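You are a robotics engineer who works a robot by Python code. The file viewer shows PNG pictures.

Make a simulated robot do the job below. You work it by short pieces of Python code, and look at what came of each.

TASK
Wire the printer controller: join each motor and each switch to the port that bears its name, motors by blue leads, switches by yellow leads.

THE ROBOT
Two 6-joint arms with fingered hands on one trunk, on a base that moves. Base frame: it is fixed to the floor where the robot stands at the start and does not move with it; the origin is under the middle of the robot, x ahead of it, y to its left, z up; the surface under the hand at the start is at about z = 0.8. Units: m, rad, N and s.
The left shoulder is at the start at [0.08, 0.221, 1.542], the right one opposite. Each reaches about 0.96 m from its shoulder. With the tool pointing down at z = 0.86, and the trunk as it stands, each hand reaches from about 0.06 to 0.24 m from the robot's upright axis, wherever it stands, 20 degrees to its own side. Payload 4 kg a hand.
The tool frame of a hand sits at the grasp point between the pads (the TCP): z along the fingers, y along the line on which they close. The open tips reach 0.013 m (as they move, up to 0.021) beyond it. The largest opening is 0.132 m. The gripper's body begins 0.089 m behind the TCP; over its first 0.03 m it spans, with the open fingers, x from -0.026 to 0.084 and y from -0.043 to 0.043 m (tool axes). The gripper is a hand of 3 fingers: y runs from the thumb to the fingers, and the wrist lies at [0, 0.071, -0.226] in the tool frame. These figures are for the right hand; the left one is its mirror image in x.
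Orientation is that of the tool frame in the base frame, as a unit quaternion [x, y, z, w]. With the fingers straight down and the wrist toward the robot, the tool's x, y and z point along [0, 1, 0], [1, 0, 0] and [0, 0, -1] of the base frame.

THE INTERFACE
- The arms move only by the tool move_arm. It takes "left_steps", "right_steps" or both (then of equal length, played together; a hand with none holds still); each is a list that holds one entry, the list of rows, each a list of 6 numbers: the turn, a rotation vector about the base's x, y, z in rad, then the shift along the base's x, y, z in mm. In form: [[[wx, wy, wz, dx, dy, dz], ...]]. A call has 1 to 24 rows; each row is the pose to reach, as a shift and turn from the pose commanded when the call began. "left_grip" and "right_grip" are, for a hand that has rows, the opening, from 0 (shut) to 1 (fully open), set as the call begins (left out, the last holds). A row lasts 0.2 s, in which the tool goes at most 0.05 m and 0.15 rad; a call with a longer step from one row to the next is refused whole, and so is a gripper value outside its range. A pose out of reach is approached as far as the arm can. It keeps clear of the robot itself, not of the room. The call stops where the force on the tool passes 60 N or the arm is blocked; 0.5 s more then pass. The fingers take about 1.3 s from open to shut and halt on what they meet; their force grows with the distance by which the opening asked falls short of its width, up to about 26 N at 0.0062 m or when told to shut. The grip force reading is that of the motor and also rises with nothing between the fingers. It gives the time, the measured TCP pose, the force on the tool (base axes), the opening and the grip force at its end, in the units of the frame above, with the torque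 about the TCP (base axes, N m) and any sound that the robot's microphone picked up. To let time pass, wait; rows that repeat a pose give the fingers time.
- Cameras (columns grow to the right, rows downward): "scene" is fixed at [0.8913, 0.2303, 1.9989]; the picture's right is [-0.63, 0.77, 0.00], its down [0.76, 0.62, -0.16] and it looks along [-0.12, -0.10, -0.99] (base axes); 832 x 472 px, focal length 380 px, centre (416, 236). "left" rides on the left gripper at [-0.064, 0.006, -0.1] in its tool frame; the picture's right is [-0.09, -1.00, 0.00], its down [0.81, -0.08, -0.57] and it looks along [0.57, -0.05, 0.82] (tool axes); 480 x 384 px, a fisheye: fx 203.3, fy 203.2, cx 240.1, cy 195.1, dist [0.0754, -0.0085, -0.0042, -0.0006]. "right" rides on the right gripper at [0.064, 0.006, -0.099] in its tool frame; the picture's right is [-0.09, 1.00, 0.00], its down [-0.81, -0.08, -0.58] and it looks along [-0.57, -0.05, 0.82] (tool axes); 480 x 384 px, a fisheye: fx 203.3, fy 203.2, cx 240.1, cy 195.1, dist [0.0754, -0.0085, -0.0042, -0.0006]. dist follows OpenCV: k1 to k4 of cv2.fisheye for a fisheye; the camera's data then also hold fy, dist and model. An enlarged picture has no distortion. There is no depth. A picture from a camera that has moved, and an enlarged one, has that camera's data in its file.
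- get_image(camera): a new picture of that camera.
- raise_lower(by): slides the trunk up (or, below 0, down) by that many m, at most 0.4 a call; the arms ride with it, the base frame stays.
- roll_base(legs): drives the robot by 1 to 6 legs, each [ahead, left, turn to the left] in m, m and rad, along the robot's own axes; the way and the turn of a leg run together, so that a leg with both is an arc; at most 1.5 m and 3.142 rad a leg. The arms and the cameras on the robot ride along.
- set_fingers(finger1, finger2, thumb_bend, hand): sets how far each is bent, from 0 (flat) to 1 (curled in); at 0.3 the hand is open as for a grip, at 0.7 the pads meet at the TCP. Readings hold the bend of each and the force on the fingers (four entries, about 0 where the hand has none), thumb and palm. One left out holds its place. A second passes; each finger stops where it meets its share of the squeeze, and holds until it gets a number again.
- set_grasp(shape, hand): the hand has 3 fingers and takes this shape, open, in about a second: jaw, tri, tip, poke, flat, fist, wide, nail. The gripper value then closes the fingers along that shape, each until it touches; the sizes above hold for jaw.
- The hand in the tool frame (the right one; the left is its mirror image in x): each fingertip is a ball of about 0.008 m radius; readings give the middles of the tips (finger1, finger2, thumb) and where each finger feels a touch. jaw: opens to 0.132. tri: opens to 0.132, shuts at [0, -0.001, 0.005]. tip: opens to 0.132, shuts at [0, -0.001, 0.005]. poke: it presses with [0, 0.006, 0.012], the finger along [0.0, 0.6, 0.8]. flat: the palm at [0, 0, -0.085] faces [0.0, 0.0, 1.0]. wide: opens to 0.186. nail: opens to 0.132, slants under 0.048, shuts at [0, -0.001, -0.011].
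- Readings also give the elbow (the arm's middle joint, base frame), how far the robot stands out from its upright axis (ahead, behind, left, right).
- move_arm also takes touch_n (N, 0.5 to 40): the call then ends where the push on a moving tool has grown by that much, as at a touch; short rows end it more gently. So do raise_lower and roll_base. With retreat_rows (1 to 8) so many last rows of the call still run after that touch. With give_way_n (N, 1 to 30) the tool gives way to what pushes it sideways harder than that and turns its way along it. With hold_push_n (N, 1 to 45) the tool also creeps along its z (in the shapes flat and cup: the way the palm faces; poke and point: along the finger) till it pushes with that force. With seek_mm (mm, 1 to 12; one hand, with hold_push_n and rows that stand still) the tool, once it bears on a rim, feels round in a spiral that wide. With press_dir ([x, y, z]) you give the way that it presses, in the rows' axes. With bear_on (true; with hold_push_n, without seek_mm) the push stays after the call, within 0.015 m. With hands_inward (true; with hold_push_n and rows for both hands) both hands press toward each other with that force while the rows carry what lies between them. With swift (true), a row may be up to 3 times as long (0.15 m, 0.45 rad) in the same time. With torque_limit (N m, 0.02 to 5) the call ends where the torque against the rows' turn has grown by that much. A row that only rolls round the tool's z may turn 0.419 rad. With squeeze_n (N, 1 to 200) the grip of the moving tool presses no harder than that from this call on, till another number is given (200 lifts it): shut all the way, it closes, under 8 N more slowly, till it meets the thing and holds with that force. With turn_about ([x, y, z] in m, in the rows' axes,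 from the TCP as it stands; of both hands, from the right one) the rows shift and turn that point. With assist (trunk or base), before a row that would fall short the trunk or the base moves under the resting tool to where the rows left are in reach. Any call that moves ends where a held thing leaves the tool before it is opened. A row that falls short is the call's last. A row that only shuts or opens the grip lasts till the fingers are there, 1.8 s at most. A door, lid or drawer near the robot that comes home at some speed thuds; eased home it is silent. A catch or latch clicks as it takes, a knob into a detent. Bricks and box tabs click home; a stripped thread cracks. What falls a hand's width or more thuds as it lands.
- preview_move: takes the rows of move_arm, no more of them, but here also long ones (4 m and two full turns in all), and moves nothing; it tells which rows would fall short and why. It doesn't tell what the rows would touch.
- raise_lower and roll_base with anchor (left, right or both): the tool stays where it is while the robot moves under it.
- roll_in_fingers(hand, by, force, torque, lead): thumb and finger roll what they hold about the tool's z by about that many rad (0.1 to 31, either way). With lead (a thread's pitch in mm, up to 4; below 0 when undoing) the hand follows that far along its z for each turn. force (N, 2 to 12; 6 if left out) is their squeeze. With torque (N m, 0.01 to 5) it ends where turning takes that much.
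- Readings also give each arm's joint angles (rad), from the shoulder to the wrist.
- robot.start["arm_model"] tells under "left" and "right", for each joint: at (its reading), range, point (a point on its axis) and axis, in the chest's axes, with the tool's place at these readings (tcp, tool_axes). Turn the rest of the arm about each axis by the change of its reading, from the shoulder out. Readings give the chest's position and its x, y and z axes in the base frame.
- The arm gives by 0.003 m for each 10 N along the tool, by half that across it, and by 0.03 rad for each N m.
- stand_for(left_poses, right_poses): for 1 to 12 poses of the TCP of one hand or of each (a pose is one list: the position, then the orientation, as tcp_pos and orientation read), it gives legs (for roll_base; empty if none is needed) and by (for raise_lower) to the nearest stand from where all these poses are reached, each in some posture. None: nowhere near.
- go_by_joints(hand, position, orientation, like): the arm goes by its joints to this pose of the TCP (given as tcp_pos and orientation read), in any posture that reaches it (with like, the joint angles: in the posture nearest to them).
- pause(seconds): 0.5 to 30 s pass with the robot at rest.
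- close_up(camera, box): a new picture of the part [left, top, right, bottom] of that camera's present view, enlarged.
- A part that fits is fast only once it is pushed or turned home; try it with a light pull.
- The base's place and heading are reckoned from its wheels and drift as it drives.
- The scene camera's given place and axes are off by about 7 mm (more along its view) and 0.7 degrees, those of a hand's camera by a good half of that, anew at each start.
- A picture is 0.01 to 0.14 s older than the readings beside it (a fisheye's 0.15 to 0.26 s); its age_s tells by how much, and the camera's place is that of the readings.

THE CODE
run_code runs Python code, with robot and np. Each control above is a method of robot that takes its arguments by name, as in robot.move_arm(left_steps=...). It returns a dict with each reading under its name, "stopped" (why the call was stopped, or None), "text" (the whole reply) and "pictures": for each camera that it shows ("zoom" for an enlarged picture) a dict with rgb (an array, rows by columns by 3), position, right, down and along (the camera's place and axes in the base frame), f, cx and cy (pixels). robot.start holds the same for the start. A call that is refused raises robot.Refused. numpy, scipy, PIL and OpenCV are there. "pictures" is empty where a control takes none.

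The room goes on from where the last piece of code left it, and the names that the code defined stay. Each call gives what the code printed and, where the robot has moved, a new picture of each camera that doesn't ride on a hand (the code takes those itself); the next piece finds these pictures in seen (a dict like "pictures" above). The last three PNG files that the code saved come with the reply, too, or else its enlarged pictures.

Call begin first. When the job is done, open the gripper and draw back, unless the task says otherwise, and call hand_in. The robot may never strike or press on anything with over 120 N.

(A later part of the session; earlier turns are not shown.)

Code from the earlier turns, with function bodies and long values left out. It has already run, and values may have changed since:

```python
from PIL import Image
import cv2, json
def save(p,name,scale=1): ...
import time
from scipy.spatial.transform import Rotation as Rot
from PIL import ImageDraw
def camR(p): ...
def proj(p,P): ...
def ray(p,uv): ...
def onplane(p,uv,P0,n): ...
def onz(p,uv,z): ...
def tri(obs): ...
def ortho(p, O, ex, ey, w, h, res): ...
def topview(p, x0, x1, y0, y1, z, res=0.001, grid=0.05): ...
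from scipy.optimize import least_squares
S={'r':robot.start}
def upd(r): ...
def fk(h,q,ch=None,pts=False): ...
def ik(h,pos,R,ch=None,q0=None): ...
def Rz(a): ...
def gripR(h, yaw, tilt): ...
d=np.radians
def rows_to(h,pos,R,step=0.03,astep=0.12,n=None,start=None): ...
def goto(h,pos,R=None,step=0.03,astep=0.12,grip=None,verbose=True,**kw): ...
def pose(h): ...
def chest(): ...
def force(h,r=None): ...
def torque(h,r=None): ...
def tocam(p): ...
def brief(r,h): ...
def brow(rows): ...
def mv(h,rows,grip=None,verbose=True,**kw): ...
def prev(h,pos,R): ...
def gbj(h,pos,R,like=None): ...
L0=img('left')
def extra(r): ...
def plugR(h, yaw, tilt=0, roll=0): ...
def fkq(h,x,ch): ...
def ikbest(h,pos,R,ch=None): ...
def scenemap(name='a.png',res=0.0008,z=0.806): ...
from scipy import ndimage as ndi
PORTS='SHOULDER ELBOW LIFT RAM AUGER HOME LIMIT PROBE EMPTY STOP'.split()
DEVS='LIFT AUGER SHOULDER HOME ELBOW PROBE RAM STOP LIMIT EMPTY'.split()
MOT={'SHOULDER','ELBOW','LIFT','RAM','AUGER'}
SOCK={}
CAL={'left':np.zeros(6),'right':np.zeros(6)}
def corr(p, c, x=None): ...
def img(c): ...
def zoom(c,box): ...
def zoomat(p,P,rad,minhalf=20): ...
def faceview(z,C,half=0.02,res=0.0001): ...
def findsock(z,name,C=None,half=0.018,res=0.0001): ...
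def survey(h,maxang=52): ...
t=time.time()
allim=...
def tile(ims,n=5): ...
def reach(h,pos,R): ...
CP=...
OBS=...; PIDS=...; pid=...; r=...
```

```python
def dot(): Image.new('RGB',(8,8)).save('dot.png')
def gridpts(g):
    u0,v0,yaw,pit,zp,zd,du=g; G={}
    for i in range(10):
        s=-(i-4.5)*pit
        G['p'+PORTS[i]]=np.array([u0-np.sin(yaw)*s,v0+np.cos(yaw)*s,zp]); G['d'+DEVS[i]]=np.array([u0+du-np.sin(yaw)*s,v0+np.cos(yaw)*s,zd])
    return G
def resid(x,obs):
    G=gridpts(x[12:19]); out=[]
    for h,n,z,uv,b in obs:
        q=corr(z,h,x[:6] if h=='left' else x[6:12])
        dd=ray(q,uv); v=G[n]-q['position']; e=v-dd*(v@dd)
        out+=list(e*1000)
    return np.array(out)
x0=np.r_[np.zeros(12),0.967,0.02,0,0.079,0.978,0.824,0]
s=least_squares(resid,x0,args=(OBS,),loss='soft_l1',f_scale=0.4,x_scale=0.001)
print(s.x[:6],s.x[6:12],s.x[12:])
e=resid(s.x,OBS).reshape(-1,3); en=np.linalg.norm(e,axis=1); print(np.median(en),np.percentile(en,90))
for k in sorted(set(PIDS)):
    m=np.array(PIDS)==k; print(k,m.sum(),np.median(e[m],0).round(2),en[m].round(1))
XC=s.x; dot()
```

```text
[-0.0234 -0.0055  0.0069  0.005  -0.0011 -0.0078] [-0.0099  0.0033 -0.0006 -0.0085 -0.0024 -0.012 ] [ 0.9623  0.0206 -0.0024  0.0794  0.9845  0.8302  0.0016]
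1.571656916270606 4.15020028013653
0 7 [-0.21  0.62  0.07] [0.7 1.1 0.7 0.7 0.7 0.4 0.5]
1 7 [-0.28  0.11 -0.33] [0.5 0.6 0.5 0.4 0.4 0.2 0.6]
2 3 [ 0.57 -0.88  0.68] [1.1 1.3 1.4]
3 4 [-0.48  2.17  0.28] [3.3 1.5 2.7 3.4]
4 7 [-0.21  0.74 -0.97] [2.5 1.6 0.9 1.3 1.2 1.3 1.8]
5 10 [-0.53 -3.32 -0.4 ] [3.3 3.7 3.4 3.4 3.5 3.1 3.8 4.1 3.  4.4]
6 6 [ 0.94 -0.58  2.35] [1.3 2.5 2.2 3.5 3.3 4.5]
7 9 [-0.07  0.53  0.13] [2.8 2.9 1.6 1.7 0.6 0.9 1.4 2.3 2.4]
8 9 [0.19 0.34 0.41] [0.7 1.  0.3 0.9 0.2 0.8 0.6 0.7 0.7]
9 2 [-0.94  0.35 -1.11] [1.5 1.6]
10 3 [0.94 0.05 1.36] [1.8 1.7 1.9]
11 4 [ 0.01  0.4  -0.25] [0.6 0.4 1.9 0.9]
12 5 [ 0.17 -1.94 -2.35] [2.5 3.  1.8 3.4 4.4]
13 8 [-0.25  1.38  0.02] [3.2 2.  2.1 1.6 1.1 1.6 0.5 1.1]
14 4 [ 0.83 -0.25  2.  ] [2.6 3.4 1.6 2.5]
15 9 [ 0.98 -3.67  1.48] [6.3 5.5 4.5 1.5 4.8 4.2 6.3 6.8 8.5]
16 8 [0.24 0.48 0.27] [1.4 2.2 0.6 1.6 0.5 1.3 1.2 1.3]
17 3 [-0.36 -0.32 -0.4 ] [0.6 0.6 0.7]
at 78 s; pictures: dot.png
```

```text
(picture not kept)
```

```python
def wait(t=0.5): return upd(robot.pause(seconds=t))
h='left'
def look1(h,n):
    p=img(h); z=zoomat(p,SOCK[n],0.028); b,im=findsock(z,n); return b[0],p['position'],p['age_s']
for P,R in [([0.86,0.20,0.98],plugR(h,0,d(35))),([0.84,0.28,0.93],plugR(h,0,d(25),d(20)))]:
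    r=goto(h,np.array(P),R); print(r['time_s'])
    print(look1(h,'dSHOULDER'))
    for k in range(2):
        r=wait(0.5); print(r['time_s'],pose(h)[0],look1(h,'dSHOULDER'))
dot()
```

```text
left pos [0.8601 0.2004 0.9819] F [-0.5 -0.9  0.7] T [-0.02  0.    0.03] w 0.1320 g 0.0 stop=None 
79.2
(array([0.967 , 0.2141, 0.8264]), array([0.7515, 0.1942, 1.0288]), 0.216)
79.7 [0.8604 0.2002 0.9818] (array([0.967 , 0.2155, 0.8228]), array([0.7518, 0.194 , 1.0286]), 0.227)
80.2 [0.8603 0.2002 0.9817] (array([0.967 , 0.2155, 0.823 ]), array([0.7518, 0.194 , 1.0286]), 0.237)
left pos [0.8392 0.2801 0.9333] F [ 0.4 -0.1  0.4] T [-0.04 -0.    0.  ] w 0.1320 g 0.0 stop=None 
  goto err 0.0034 0.007
81.6
(array([0.967 , 0.2187, 0.8199]), array([0.7412, 0.2519, 0.991 ]), 0.234)
82.1 [0.8393 0.2798 0.9334] (array([0.967 , 0.2145, 0.8248]), array([0.7412, 0.2516, 0.991 ]), 0.244)
82.6 [0.8393 0.2797 0.9335] (array([0.967 , 0.2146, 0.8247]), array([0.7412, 0.2516, 0.9911]), 0.221)
at 83 s; pictures: scene, dot.png
```

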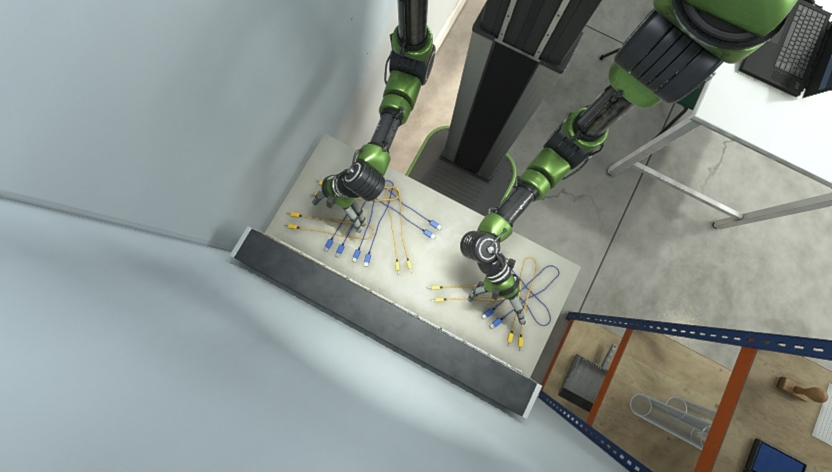

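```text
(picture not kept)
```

```python
OBS=[o for o,k in zip(OBS,PIDS) if k<2]; PIDS=[k for k in PIDS if k<2]; pid=2
for h,s in [('left',1),('right',-1)]:
    for (u,v,z),yw,tl,rl in CP:
        P=np.array([u,s*v,z]);R=plugR(h,d(s*yw),d(tl),d(s*rl))
        r=goto(h,P,R,grip=1.0,verbose=False)
        if r['stopped']: break
        wait(0.6)
        o,ims=survey(h); OBS+=o; PIDS+=[pid]*len(o); pid+=1
    goto(h,np.array([0.82,s*0.24,0.93]),plugR(h,0,d(20)))
s=least_squares(resid,x0,args=(OBS,),loss='soft_l1',f_scale=0.4,x_scale=0.001)
print(s.x[:6],s.x[6:12],s.x[12:])
e=resid(s.x,OBS).reshape(-1,3); en=np.linalg.norm(e,axis=1); print(np.median(en),np.percentile(en,90))
for k in sorted(set(PIDS)):
    m=np.array(PIDS)==k; print(k,m.sum(),np.median(e[m],0).round(2),en[m].round(1))
XC=s.x; dot()
```

```text
left pos [0.8164 0.2401 0.9285] F [-0.3 -0.4  0. ] T [-0.01  0.   -0.02] w 0.1320 g 0.0 stop=None 
  goto err 0.0039 0.003
  goto err 0.0039 0.011
right pos [ 0.8179 -0.2402  0.9323] F [ 0.8 -0.3 -0.1] T [ 0.01 -0.02  0.02] w 0.1318 g 0.1 stop=None 
  goto err 0.0031 0.001
[-0.0048 -0.0017  0.0059  0.0002 -0.0001  0.0019] [ 0.0021 -0.0004 -0.0032 -0.0021 -0.0018 -0.0015] [ 0.9662  0.0209  0.0004  0.0778  0.9769  0.8253 -0.    ]
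0.5304154793563727 1.0628963897036532
0 7 [0.3  0.37 0.69] [0.9 0.7 1.  0.7 1.  0.8 0.9]
1 7 [-0.09  0.43 -0.32] [0.5 0.5 0.6 0.5 0.6 0.6 0.7]
2 3 [ 0.11 -0.55  0.13] [0.4 0.6 0.6]
3 4 [0.27 0.02 0.46] [0.8 0.6 0.5 0.3]
4 7 [-0.34 -0.19 -0.6 ] [0.8 0.8 0.8 0.7 0.8 0.7 0.7]
5 10 [-0.06  0.02 -0.1 ] [0.1 0.1 0.  0.3 0.1 0.3 0.1 0.3 0.3 0.4]
6 7 [0.06 0.29 0.26] [0.6 0.5 0.5 0.4 0.5 0.4 0.5]
7 9 [ 0.01  0.09 -0.15] [0.1 0.  0.2 0.1 0.2 0.2 0.3 0.3 0.3]
8 9 [-0.1  -0.47 -0.18] [ 0.2  0.5  0.4  0.6  0.5  0.8  0.6  0.7 15.2]
9 3 [-0.11  0.32 -0.03] [0.2 0.3 0.4]
10 3 [ 0.78 -0.07  0.97] [1.5 1.2 1.1]
11 4 [0.06 0.27 0.03] [0.2 0.3 0.1 0.3]
12 8 [-0.35  0.18 -0.46] [0.7 0.3 0.6 0.5 0.6 0.6 0.7 0.9]
13 9 [-0.1  -0.45 -0.35] [0.5 0.6 0.6 0.6 0.7 0.6 0.7 0.5 0.4]
14 4 [0.1  0.2  0.26] [0.4 0.4 0.3 0.3]
15 9 [-0.02  0.21 -0.04] [0.1 0.2 0.2 0.3 0.3 0.3 0.4 0.3 0.2]
16 8 [ 0.23 -0.79  1.28] [2.  1.8 1.8 1.7 1.5 1.5 1.2 1.2]
17 3 [ 0.45 -0.55  0.39] [1.  0.9 0.7]
at 121 s; pictures: scene, dot.png
```

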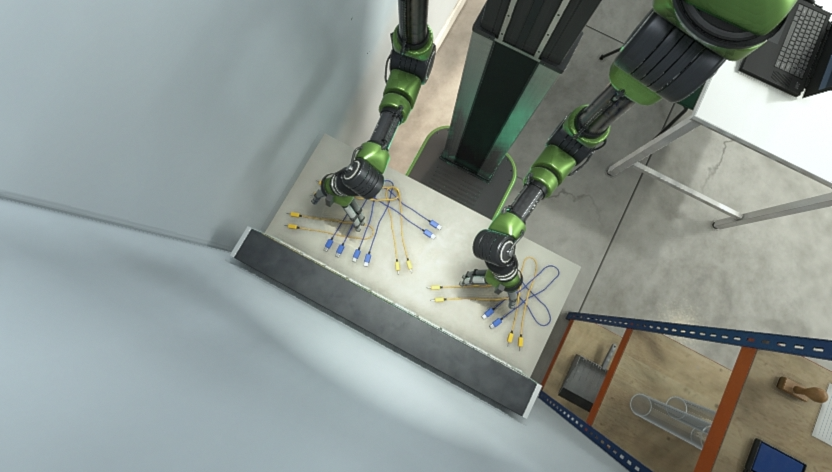

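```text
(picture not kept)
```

```python
CAL['left']=XC[:6].copy();CAL['right']=XC[6:12].copy();SOCK.update(gridpts(XC[12:19]))
h='left'
goto(h,np.array([0.895,0.32,0.87]),plugR(h,d(0),d(-5))); wait(0.6)
pA=img(h); zA=zoomat(pA,[0.885,0.335,0.806],0.055)
zA1=zoomat(pA,[0.88,0.305,0.806],0.032); zA2=zoomat(pA,[0.895,0.367,0.806],0.032)
goto(h,np.array([0.89,0.31,0.85]),plugR(h,d(70),d(15))); wait(0.6)
pB=img(h); zB1=zoomat(pB,[0.88,0.305,0.806],0.032); zB2=zoomat(pB,[0.895,0.367,0.806],0.032)
save(np.hstack([zA1['rgb'],zA2['rgb']]),'a.png',1.5);save(np.hstack([zB1['rgb'],zB2['rgb']]),'b.png',1.5)
print(pA['position'],pB['position'])
```

```text
left pos [0.8973 0.3206 0.8698] F [-0.6 -0.4  0.4] T [ 0.03  0.   -0.03] w 0.1320 g 0.1 stop=None 
left pos [0.8871 0.3093 0.8515] F [-4.4 -1.1 -0.3] T [-0.01  0.07 -0.13] w 0.1314 g 0.1 stop=None ['the left wrist leant on something, up to 21 N']
  goto err 0.0034 0.009
[0.8433 0.3143 0.9724] [0.8621 0.2262 0.9301]
at 127 s; pictures: scene, a.png, b.png
```

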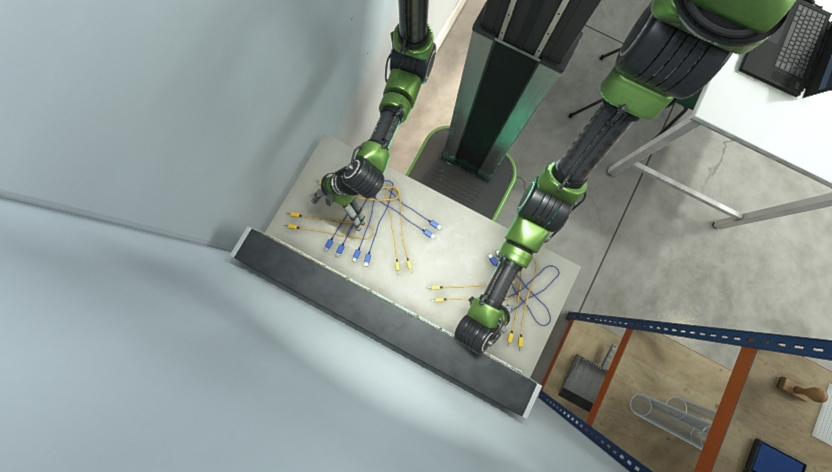

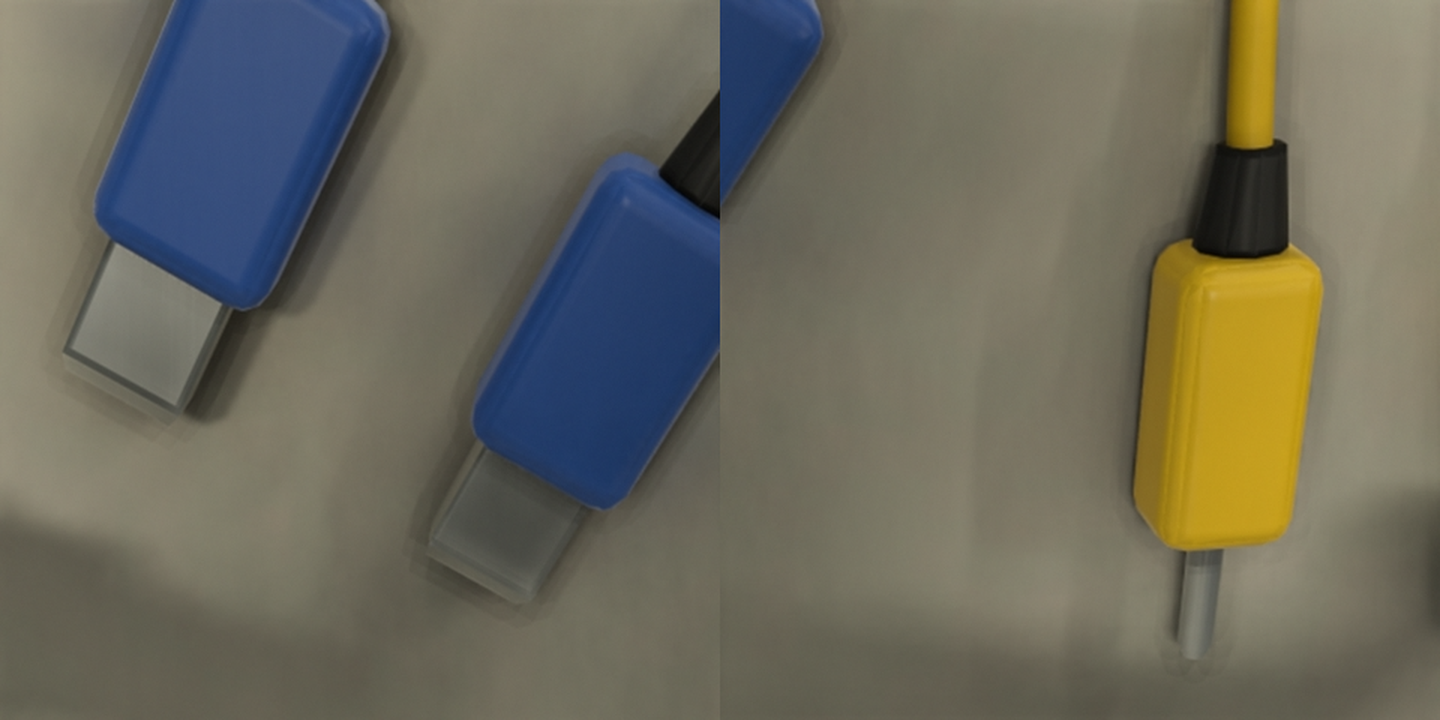

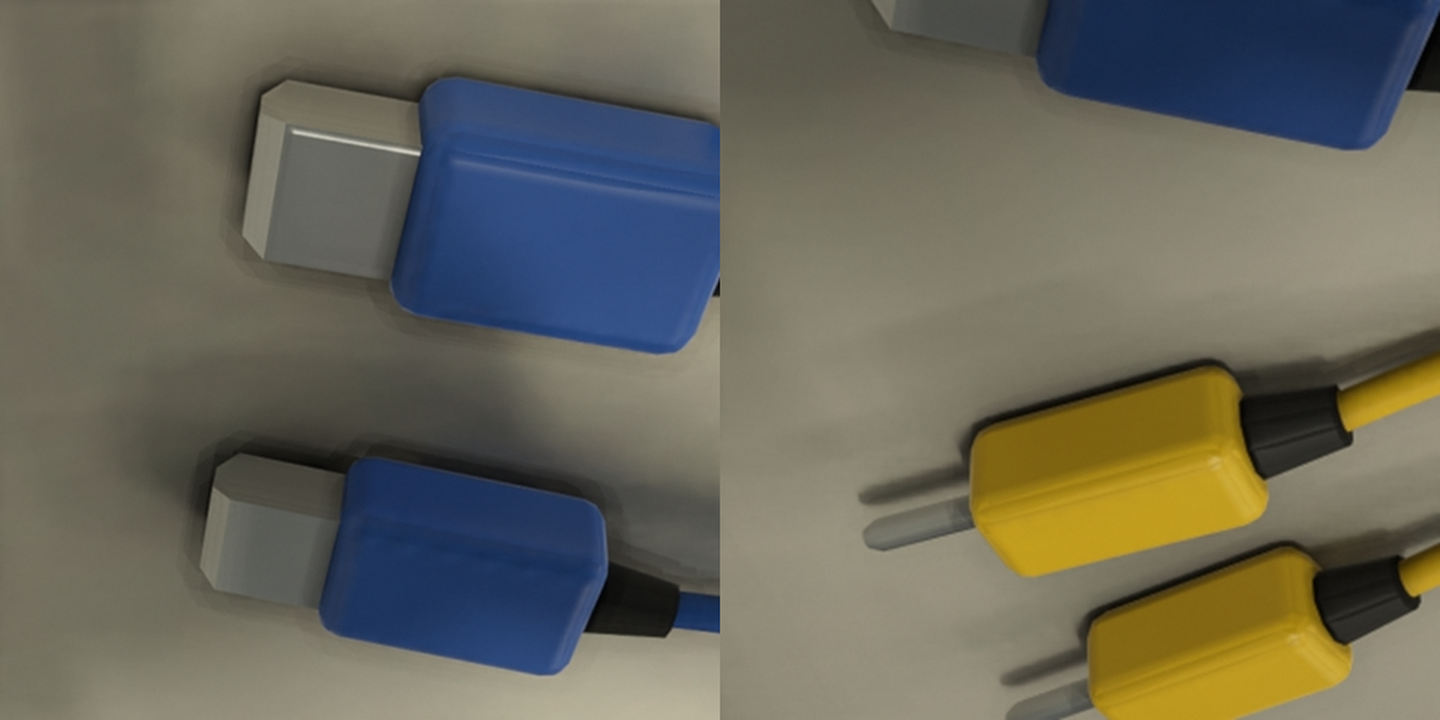

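```python
p,R=pose('left')
goto('left',p+[-0.06,0,0.03],R)
goto('left',np.array([0.80,0.25,0.90]),plugR('left',0,d(5)))
wait(0.5)
def rbox_pts(L,W,H,r,n=5):
    # points on a rounded box, x from -L..0
    dirs=[]
    for a in np.linspace(0,np.pi/2,n):
        for b in np.linspace(0,np.pi/2,n):
            dirs.append([np.cos(a)*np.cos(b),np.sin(a)*np.cos(b),np.sin(b)])
    dirs=np.unique(np.round(dirs,6),axis=0); out=[]
    for sx in(-1,1):
        for sy in(-1,1):
            for sz in(-1,1):
                s_=np.array([sx,sy,sz]); out.append(s_*(np.array([L/2,W/2,H/2])-r)+s_*dirs*r+[-L/2,0,0])
    return np.vstack(out)
def colmask(rgb,col):
    hsv=cv2.cvtColor(rgb,cv2.COLOR_RGB2HSV).astype(int)
    if col=='y': return (hsv[...,0]>=15)&(hsv[...,0]<=35)&(hsv[...,1]>150)&(hsv[...,2]>50)
    return (hsv[...,0]>=100)&(hsv[...,0]<=125)&(hsv[...,1]>105)&(hsv[...,2]>45)
def blob_edge(z,col,seed):
    m=colmask(z['rgb'],col).astype(np.uint8); m=cv2.morphologyEx(m,cv2.MORPH_OPEN,np.ones((3,3)))
    lab,n=ndi.label(m); k=lab[int(seed[1]),int(seed[0])]
    c=max(cv2.findContours((lab==k).astype(np.uint8),cv2.RETR_EXTERNAL,cv2.CHAIN_APPROX_NONE)[0],key=len)[:,0,:].astype(float)
    H,W=m.shape; ok=(c[:,0]>1)&(c[:,1]>1)&(c[:,0]<W-2)&(c[:,1]<H-2)
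    return c[ok][::3]
from scipy.spatial import ConvexHull
def hulldist(uv,pts):
    E=ConvexHull(uv).equations; return (pts@E[:,:2].T+E[:,2]).max(1)+0.5
def fitdims(views,col,x0):
    E=[blob_edge(z,col,s) for z,s in views]
    def f(x):
        P=rbox_pts(*x[4:8])@Rz(x[3]).T+x[:3]; out=[]
        for k,((z,s),e) in enumerate(zip(views,E)):
            out.append(hulldist(proj(z,P),e))
        return np.concatenate(out)
    s=least_squares(f,x0,loss='soft_l1',x_scale=[1e-3]*3+[0.05]+[1e-3]*4); return s.x,np.median(abs(s.fun))
xy,e=fitdims([(zA2,(345,270)),(zB2,(260,320))],'y',[0.905,0.367,0.806,0.05,0.027,0.013,0.013,0.002]);print(xy,e)
xb,e=fitdims([(zA1,(400,220)),(zB1,(310,390))],'b',[0.885,0.305,0.806,-0.45,0.027,0.017,0.013,0.002]);print(xb,e)
print('pin tip',tri([(zA2,[(1195-720)/1.5,657/1.5]),(zB2,[(864-720)/1.5,538/1.5])]))
print('relief end',tri([(zA2,[(1251-720)/1.5,143/1.5]),(zB2,[(1346-720)/1.5,413/1.5])]))
dot()
```

```text
left pos [0.8767 0.3104 0.8546] F [-1.7  0.8 -1. ] T [0.02 0.08 0.  ] w 0.1320 g 0.0 stop=None ['left hand out of reach, approached as far as the arm can: row 1 (row 1: joint 5 at its end (1 is at the shoulder); short by 0.011 m and 0.0 rad)', 'the left wrist leant on something, up to 11 N']
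  goto err 0.0568 0.007
left pos [0.8011 0.248  0.9005] F [-0.2  0.5  0. ] T [ 0.02  0.03 -0.01] w 0.1320 g 0.1 stop=None 
[0.9073 0.3847 0.8073 0.1624 0.0252 0.0117 0.0104 0.    ] 0.6060333219982681
[ 0.8853  0.3213  0.808  -0.4655  0.0265  0.0156  0.0123  0.002 ] 0.9255728264287768
pin tip (array([0.9219, 0.3876, 0.8068]), [0.0003684456996419799, 0.00036844569964219613])
relief end (array([0.872 , 0.3791, 0.8069]), [0.00023142225618264864, 0.0002314222561827226])
at 132 s; pictures: scene, dot.png
```

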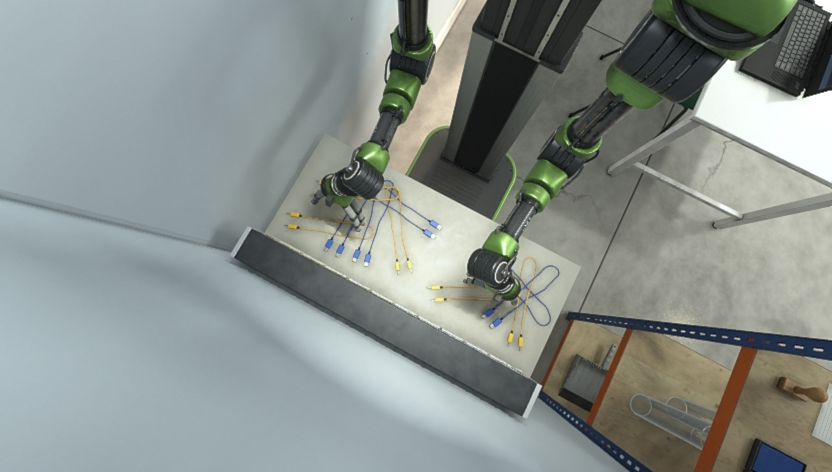

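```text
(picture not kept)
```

```python
im=Image.fromarray(ortho(corr(L0,'left'),[0.9662,0.5,1.12],[0,-1,0],[0,0,-1],1000,350,0.001)); dr=ImageDraw.Draw(im)
for z in np.arange(0.8,1.11,0.02): j=(1.12-z)/0.001; dr.line([0,j,60,j],fill=(255,0,0)); dr.text((62,j-5),'%.2f'%z,fill=(255,0,0))
for v in np.arange(-0.45,0.5,0.05): i=(0.5-v)/0.001; dr.line([i,0,i,10],fill=(255,0,0)); dr.text((i-10,12),'%.2f'%v,fill=(255,0,0))
im.save('a.png')
goto('left',np.array([0.84,0.25,0.85]),plugR('left',0,0),grip=0.12)
P=np.array([0.80,-0.10,0.93]);R=plugR('right',d(85),d(40))
print(reach('right',P,R),P+R@[0,0.071,-0.226]); prev('right',P,R)
```

```text
left pos [0.8395 0.2512 0.8504] F [-0.7 -0.6  0.3] T [-0.01 -0.01  0.01] w 0.0625 g 0.1 stop=None 
False [ 0.7166 -0.2385  1.1031]
every row is in reach
right fingertips at the last pose, as now bent (base frame): [[0.731, 0.043, 0.918], [0.729, 0.061, 0.934], [0.878, 0.067, 0.927]]
   [-0.14 -0.22  0.    1.97 -0.64 -1.34 -1.51] 0.0 0.6 elbow [ 0.37 -0.23  1.12] wrist [ 0.71 -0.18  1.14]
   [-0.1  -0.27  0.    2.   -0.49 -1.14 -1.7 ] 0.0 0.57 elbow [ 0.35 -0.23  1.12] wrist [ 0.7  -0.19  1.14]
   [-0.05 -0.3   0.    2.   -0.27 -0.96 -1.98] 0.0 0.56 elbow [ 0.34 -0.22  1.12] wrist [ 0.69 -0.2   1.13]
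   [ 0.   -0.3   0.    1.98  0.03 -0.85 -2.34] 0.0 0.59 elbow [ 0.34 -0.22  1.12] wrist [ 0.69 -0.22  1.12]
   [ 0.05 -0.27  0.    1.93  0.36 -0.84 -2.72] 0.0 0.28 elbow [ 0.35 -0.22  1.12] wrist [ 0.7  -0.23  1.11]
   [ 0.05 -0.22  0.    1.87  0.59 -0.91 -3.  ] 0.007 0.0 elbow [ 0.37 -0.22  1.12] wrist [ 0.72 -0.23  1.11]
at 134 s; pictures: scene, a.png
```

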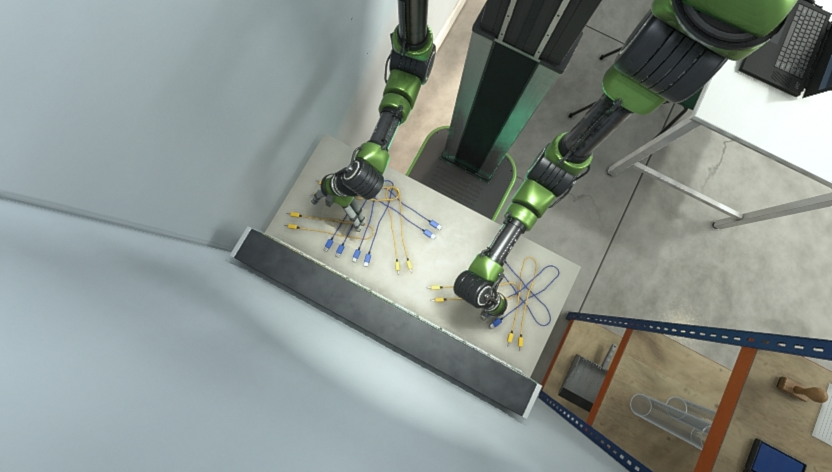

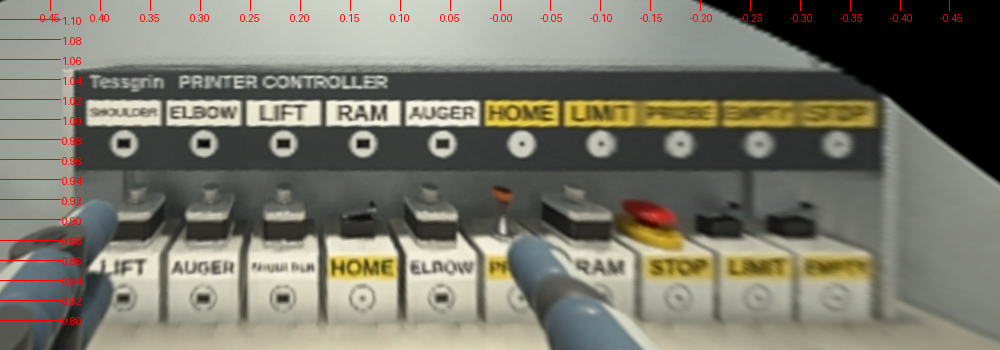

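```python
P=np.array([0.83,-0.02,0.93]);R=plugR('right',d(62),d(40))
print(reach('right',P,R))
goto('right',P,R); wait(0.6)
p=img('right'); save(np.rot90(p['rgb'],2),'r.png',2)
print(p['position'], S['r']['left_fingertips'], pose('left'))
```

```text
True
right pos [ 0.8292 -0.0187  0.9291] F [-0.7 -0.4 -0.4] T [-0.02 -0.03 -0.01] w 0.1318 g 0.1 stop=None 
[ 0.7713 -0.1181  0.9638] [[-0.0117, 0.0166, 0.0047], [0.0123, 0.0153, 0.0048], [-0.0003, -0.0163, 0.0034]] (array([0.8395, 0.2516, 0.8506]), array([[ 1.    , -0.0016,  0.0056],
       [-0.0016, -1.    , -0.0046],
       [ 0.0056,  0.0046, -1.    ]]))
at 137 s; pictures: scene, r.png
```

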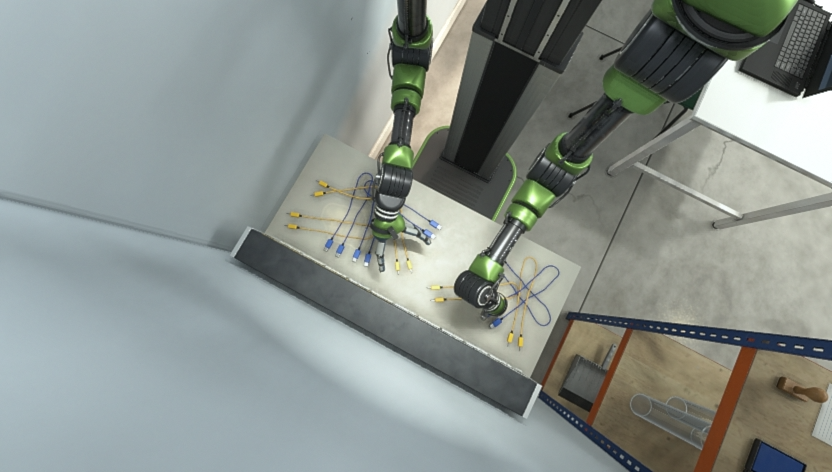

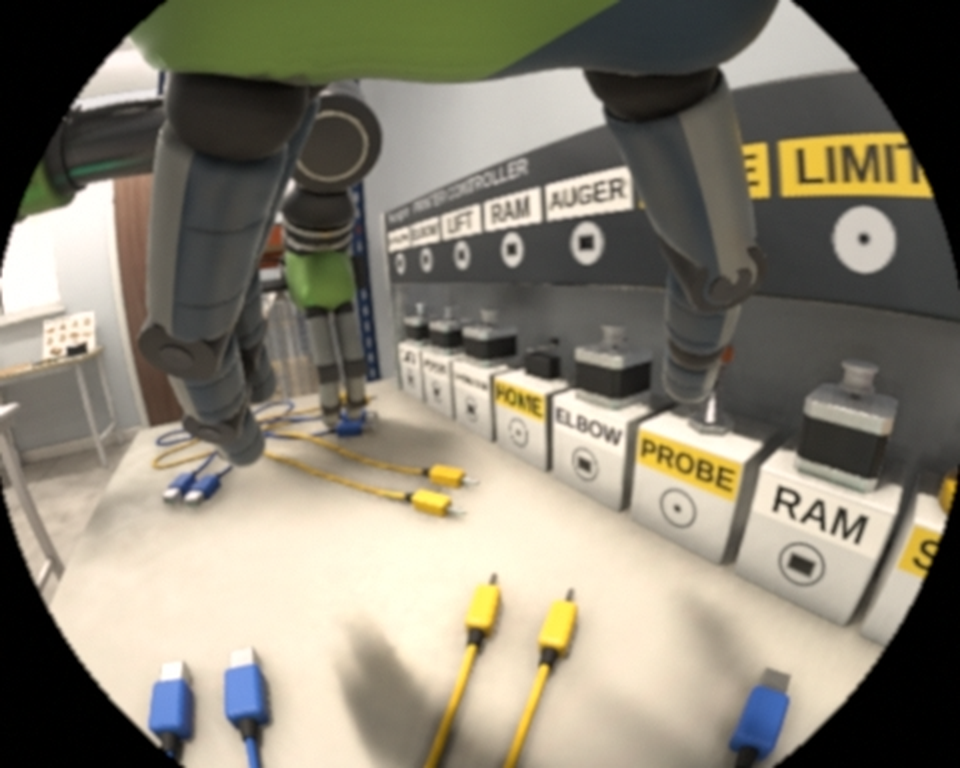

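```python
tp,tR=pose('left')
z=zoomat(p,tp+[0,-0.04,0.13],0.17)
def gridim(a,x0,y0,sx,sy,res,step):
    im=Image.fromarray(a); dr=ImageDraw.Draw(im); H,W=a.shape[:2]
    for k in range(-60,60):
        i=(k*step-x0)*sx/res
        if 0<=i<W: dr.line([i,0,i,H],fill=(255,0,0) if k==0 else (255,140,140),width=1); dr.text((i+2,2),'%d'%round(k*step*1000),fill=(255,255,0))
        j=(k*step-y0)*sy/res
        if 0<=j<H: dr.line([0,j,W,j],fill=(255,0,0) if k==0 else (255,140,140),width=1); dr.text((2,j+2),'%d'%round(k*step*1000),fill=(255,255,0))
    return np.array(im)
outs=[]
for dv in [-0.04,-0.075]:
    a=ortho(z,tp+[-0.1,dv,0.30],[1,0,0],[0,0,-1],500,825,0.0004)
    outs.append(gridim(a,-0.1,0.30,1,-1,0.0004,0.02))
save(np.hstack(outs),'a.png')
pl=img('left'); zl=zoomat(pl,tp+tR@[0,0,-0.01],0.075)
outs=[]
for x in [-0.012,0.0]:
    a=ortho(zl,tp+tR@[x,0.07,-0.06],-tR[:,1],tR[:,2],700,400,0.0002)
    outs.append(gridim(a,0.07,-0.06,-1,1,0.0002,0.01))
save(np.vstack(outs),'b.png')
```

```text
at 137 s; pictures: a.png, b.png
```

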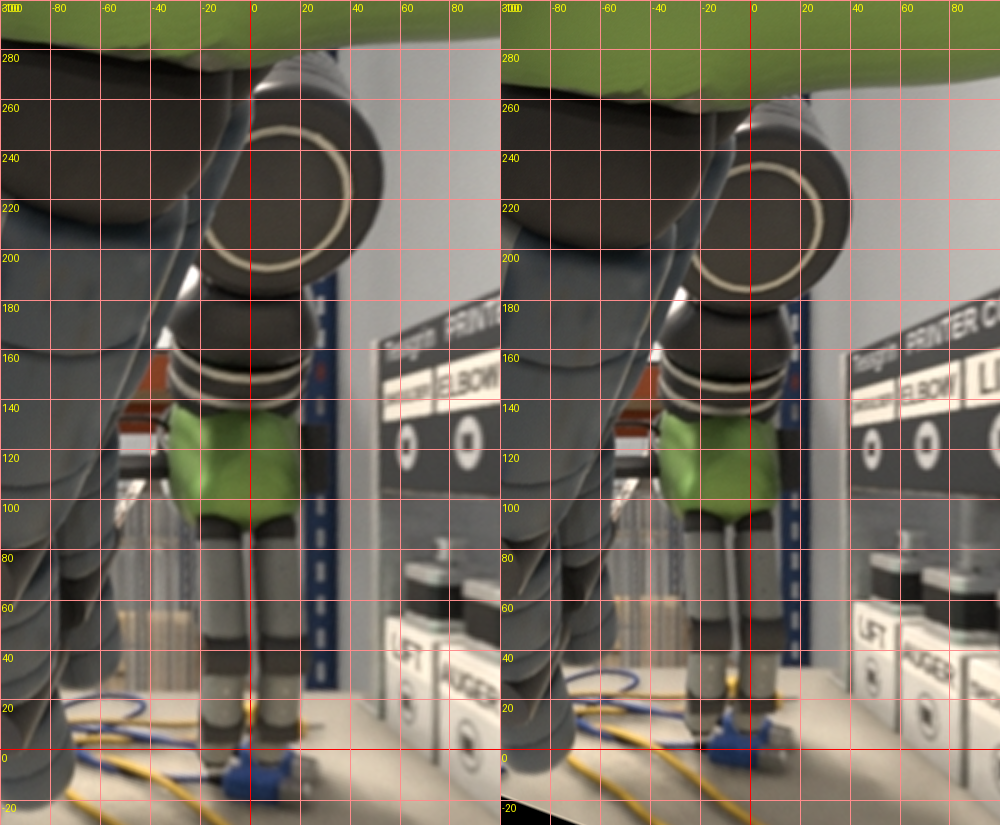

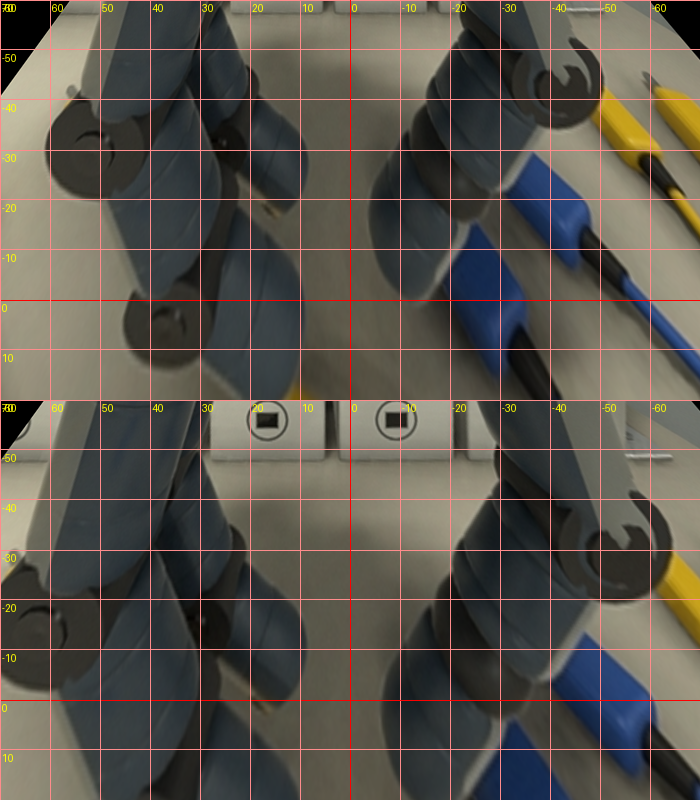

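```python
UP=0.9662
def clearance(h,q,pos,R):
    # returns (panel clearance, table clearance, side clearance); uses hand shape at small opening
    P=fk(h,q,pts=True); off=pos-P[0]; W=pos+R@[0,0.071,-0.226]
    # wrist housing axis
    q2=np.array(q,float);q2[5]+=0.01; ax=Rot.from_matrix(fk(h,q2)[1]@P[1].T).as_rotvec()/0.01
    e1=np.cross(ax,[1,0,0.01]);e1/=np.linalg.norm(e1);e2=np.cross(ax,e1)
    A=np.linspace(0,2*np.pi,24,endpoint=False)
    pts=[W+ax*t+0.042*(np.cos(a)*e1+np.sin(a)*e2) for t in(-0.04,-0.02,0,0.02,0.04) for a in A]; rad=[0]*len(pts)
    sx=1 if h=='right' else -1
    w=max(0.016,S['r'][h+'_width']); yt=w/2+0.008; yk=0.045+0.22*w
    sp=[((0,0.035,-0.18),0.032),((0,0.015,-0.15),0.031),((0,0.02,-0.11),0.027),((0,-0.02,-0.11),0.027),((sx*0.066,0.006,-0.104),0.022)]
    for x in(-0.012,0.012): sp+=[((x,yt,0.005),0.008),((x,yk,-0.04),0.0095),((x,0.035,-0.085),0.0095)]
    sp+=[((0,-yt,0.004),0.008),((0,-yk,-0.04),0.011)]
    pts+=[pos+R@c for c,r in sp]; rad+=[r for c,r in sp]
    pts=np.array(pts);rad=np.array(rad)
    du=UP-pts[:,0]; dz=pts[:,2]-1.052
    dp=np.where(dz>0,np.hypot(np.maximum(du,0),dz),du)-rad
    side=min((pts[:,1]-rad).min()+0.53,0.55-(pts[:,1]+rad).max())
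    return dp.min(),(pts[:,2]-rad).min()-0.8,side
def check(h,pos,R,n=6,minp=0.003,loud=True):
    p0,R0=pose(h); q=np.array(S['r'][h+'_joint angles']); ok=True; worst=[9,9,9]; mm=9
    for row in rows_to(h,pos,R,n=n):
        pp=p0+np.array(row[3:])/1000; RR=Rot.from_rotvec(row[:3]).as_matrix()@R0
        q,e,m=ik(h,pp,RR,q0=q); c=clearance(h,q,pp,RR); worst=np.minimum(worst,c); mm=min(mm,m)
        if e>0.001: ok=False
    c0=clearance(h,np.array(S['r'][h+'_joint angles']),p0,R0)
    if worst[0]<min(minp,c0[0]-0.0005) or worst[2]<0.0 or mm<0.165: ok=False
    if not ok and loud: print('CHECK FAIL',h,pos,'clear',worst,'margin',round(mm,2),'q',q.round(2))
    return ok
class Halt(Exception): pass
def go(h,pos,R=None,minp=0.003,**kw):
    pos=np.array(pos,float)
    if R is None: R=pose(h)[1]
    if not check(h,pos,R,minp=minp): raise Halt('check')
    kw.setdefault('verbose',False)
    r=goto(h,pos,R,**kw)
    if r['stopped'] and 'touch_n' not in kw: raise Halt(r['stopped'])
    return r
go('right',[0.76,-0.2,0.9],plugR('right',0,d(-8)))
go('left',[0.76,0.33,0.9],plugR('left',0,d(-8)),grip=1)
wait(0.6)
pr=img('right');pl=img('left')
zr=zoomat(pr,[0.69,-0.18,0.805],0.09); zl=zoomat(pl,[0.745,0.36,0.805],0.07)
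save(topview(zr,0.61,0.77,-0.29,-0.08,0.805,0.00022),'a.png');save(topview(zl,0.68,0.81,0.28,0.44,0.805,0.00022),'b.png')
```

```text
CHECK FAIL right [ 0.76 -0.2   0.9 ] clear [0.0814 0.0854 0.245 ] margin 0.08 q [-0.23  0.    0.    1.69 -0.69 -1.93 -1.56]
Traceback (most recent call last):
  File "code27", line 40, in <module>
    go('right',[0.76,-0.2,0.9],plugR('right',0,d(-8)))
    ~~^^^^^^^^^^^^^^^^^^^^^^^^^^^^^^^^^^^^^^^^^^^^^^^^
  File "code27", line 35, in go
    if not check(h,pos,R,minp=minp): raise Halt('check')
                                     ^^^^^^^^^^^^^^^^^^^
Halt: check
at 137 s; pictures: none, as the robot has not moved
```

```python
def trunk(z,anchor=None):
    by=z-chest()[0][2]
    if abs(by)<0.004: return
    kw={'anchor':anchor} if anchor else {}
    r=upd(robot.raise_lower(by=float(by),**kw)); 
    if r['stopped'] or extra(r): print('trunk',r['stopped'],extra(r))
trunk(1.57)
go('right',[0.73,-0.19,0.9],plugR('right',0,d(-5)))
go('left',[0.78,0.35,0.9],plugR('left',0,d(-5)),grip=1)
wait(0.6)
pr=img('right');pl=img('left')
zr=zoomat(pr,[0.69,-0.17,0.805],0.09); zl=zoomat(pl,[0.745,0.36,0.805],0.07)
save(topview(zr,0.61,0.77,-0.28,-0.07,0.805,0.00022),'a.png');save(topview(zl,0.68,0.81,0.28,0.44,0.805,0.00022),'b.png')
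```

```text
goto err 0.0032 0.005
at 144 s; pictures: scene, a.png, b.png
```

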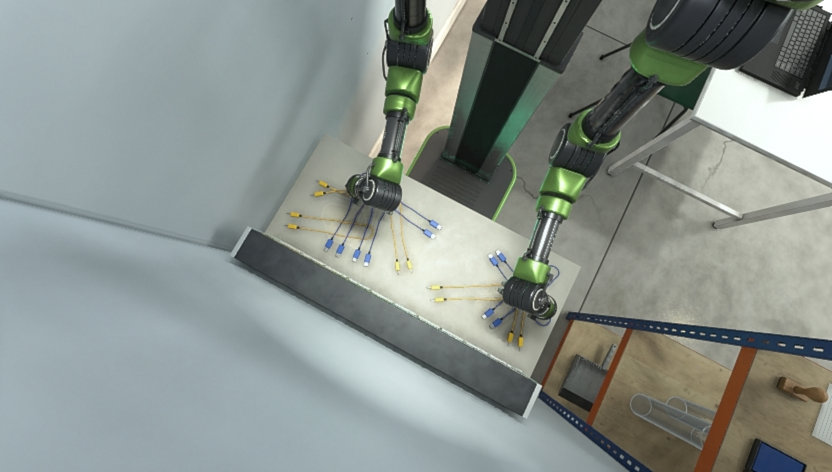

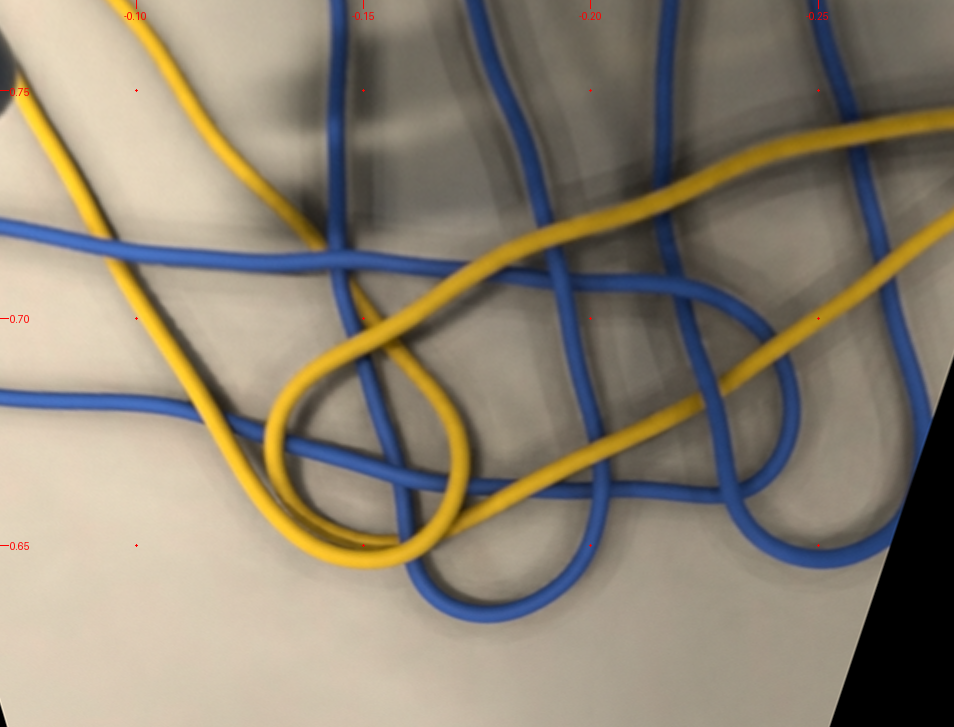

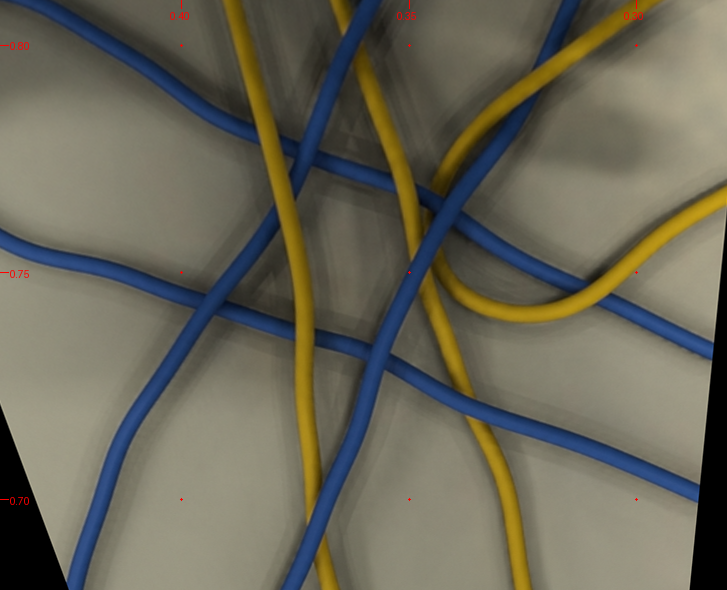

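```python
def fine(h,pos,R=None,tol=0.0004,atol=0.004,n=4,**kw):
    pos=np.array(pos,float)
    if R is None: R=pose(h)[1]
    for k in range(n):
        p,Ro=pose(h)
        if np.linalg.norm(p-pos)<tol and np.linalg.norm(Rot.from_matrix(R@Ro.T).as_rotvec())<atol: break
        r=mv(h,rows_to(h,pos,R,step=0.01),verbose=False,**kw)
        if r['stopped']: raise Halt(r['stopped'])
    return np.linalg.norm(pose(h)[0]-pos)
def goto(h,pos,R=None,step=0.03,astep=0.12,grip=None,verbose=True,**kw):
    if R is None: R=pose(h)[1]
    for it in range(12):
        rows=rows_to(h,pos,R,step,astep)
        r=mv(h,rows[:24],grip,verbose and len(rows)<=24,**kw)
        if r['stopped'] or len(rows)<=24: break
    p,Ro=pose(h); e=np.linalg.norm(p-pos); ea=np.linalg.norm(Rot.from_matrix(R@Ro.T).as_rotvec())
    if (e>0.006 or ea>0.03) and not r['stopped']: print('  goto err',round(e,4),round(ea,3))
    return r
trunk(1.50)
h='left'; VY=[];VB=[]
for P,yw,tl in [([0.85,0.11,0.86],-61,0),([0.86,0.12,0.86],0,25),([0.84,0.10,0.85],-25,35)]:
    go(h,P,plugR(h,d(yw),d(tl))); wait(0.6); p=img(h); VY.append(zoomat(p,[0.862,0.106,0.807],0.035))
for P,yw,tl in [([0.74,0.235,0.87],-60,0),([0.72,0.235,0.85],0,10),([0.72,0.24,0.85],-30,30)]:
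    go(h,P,plugR(h,d(yw),d(tl))); wait(0.6); p=img(h); VB.append(zoomat(p,[0.70,0.235,0.807],0.035))
save(tile([z['rgb'] for z in VY+VB],3),'a.png')
```

```text
at 161 s; pictures: scene, a.png
```

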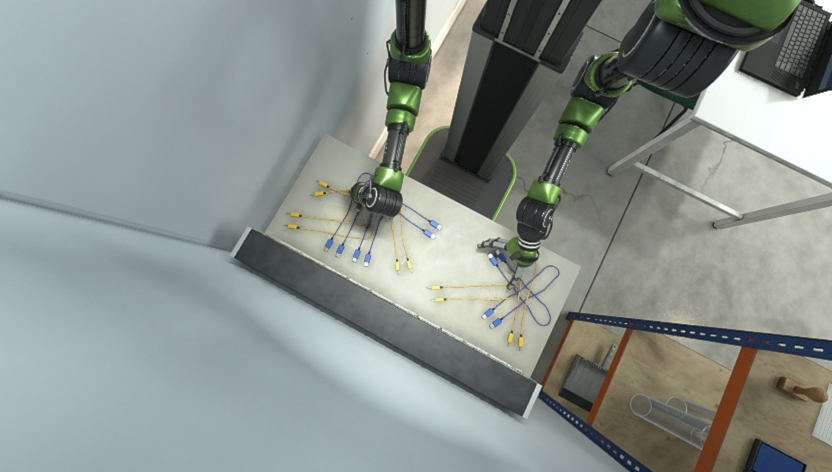

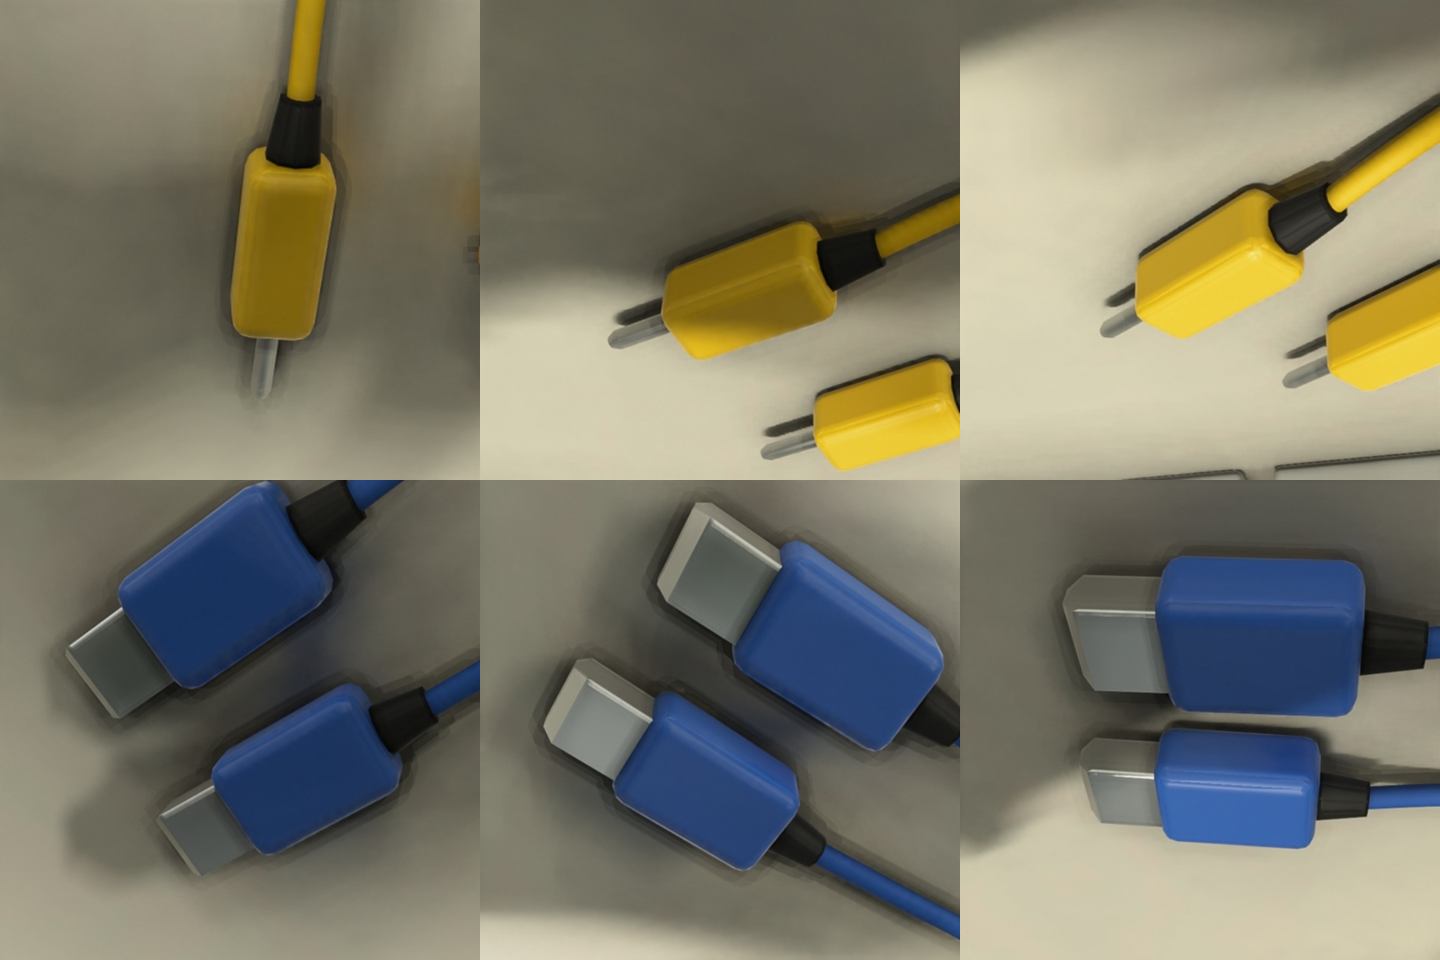

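```python
def fitdims(views,col,x0):
    E=[blob_edge(z,col,s) for z,s in views]; n=len(views)
    def f(x):
        P=rbox_pts(x[4],x[5],x[6],abs(x[7]))@Rz(x[3]).T+x[:3]; out=[]
        for k,((z,s),e) in enumerate(zip(views,E)):
            out.append(hulldist(proj(z,P+x[8+3*k:11+3*k]),e))
        return np.concatenate(out+[x[8:]/0.0005*1.0])
    s=least_squares(f,np.r_[x0,np.zeros(3*n)],loss='soft_l1',x_scale=[1e-3]*3+[0.05]+[1e-3]*(4+3*n)); return s.x,np.median(abs(s.fun))
xy,e=fitdims([(VY[0],(285,250)),(VY[1],(270,290)),(VY[2],(260,265))],'y',[0.872,0.093,0.807,-1.1,0.026,0.012,0.012,0.002]);print(xy,e)
xb,e=fitdims([(VB[0],(305,290)),(VB[1],(225,300)),(VB[2],(280,310))],'b',[0.70,0.222,0.807,-2.05,0.027,0.016,0.013,0.002]);print(xb,e)
def loc(x,P): return Rz(x[3]).T@(P-x[:3])
print('pin tip',loc(xy,tri([(VY[0],[261,400]),(VY[1],[128,345]),(VY[2],[141,333])])[0]))
print('relief end',loc(xy,tri([(VY[0],[303,93]),(VY[1],[401,243]),(VY[2],[377,197])])[0]))
print('shell corner1',loc(xb,tri([(VB[0],[162,335]),(VB[1],[104,199]),(VB[2],[128,291])])[0]))
print('shell corner2',loc(xb,tri([(VB[0],[202,394]),(VB[1],[73,264]),(VB[2],[134,342])])[0]))
print('relief end',loc(xb,tri([(VB[0],[432,222]),(VB[1],[341,373]),(VB[2],[409,319])])[0]))
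dot()
```

```text
[ 0.8742  0.0979  0.8063 -1.0485  0.0268  0.0124  0.0123  0.0024  0.0002 -0.     -0.0016  0.0003 -0.      0.0006 -0.001   0.      0.0001] 0.5971978937476763
[ 0.7016  0.2231  0.8069 -2.0543  0.0268  0.0165  0.0116  0.0024  0.0002  0.     -0.0011 -0.001  -0.0004  0.0001  0.0003  0.0003  0.0005] 0.49806587137709357
pin tip [ 0.0148  0.0004 -0.0003]
relief end [-0.0366  0.0004 -0.0009]
shell corner1 [ 0.0115 -0.0049  0.002 ]
shell corner2 [0.0117 0.006  0.0031]
relief end [-0.0368  0.0001 -0.0003]
at 161 s; pictures: dot.png
```

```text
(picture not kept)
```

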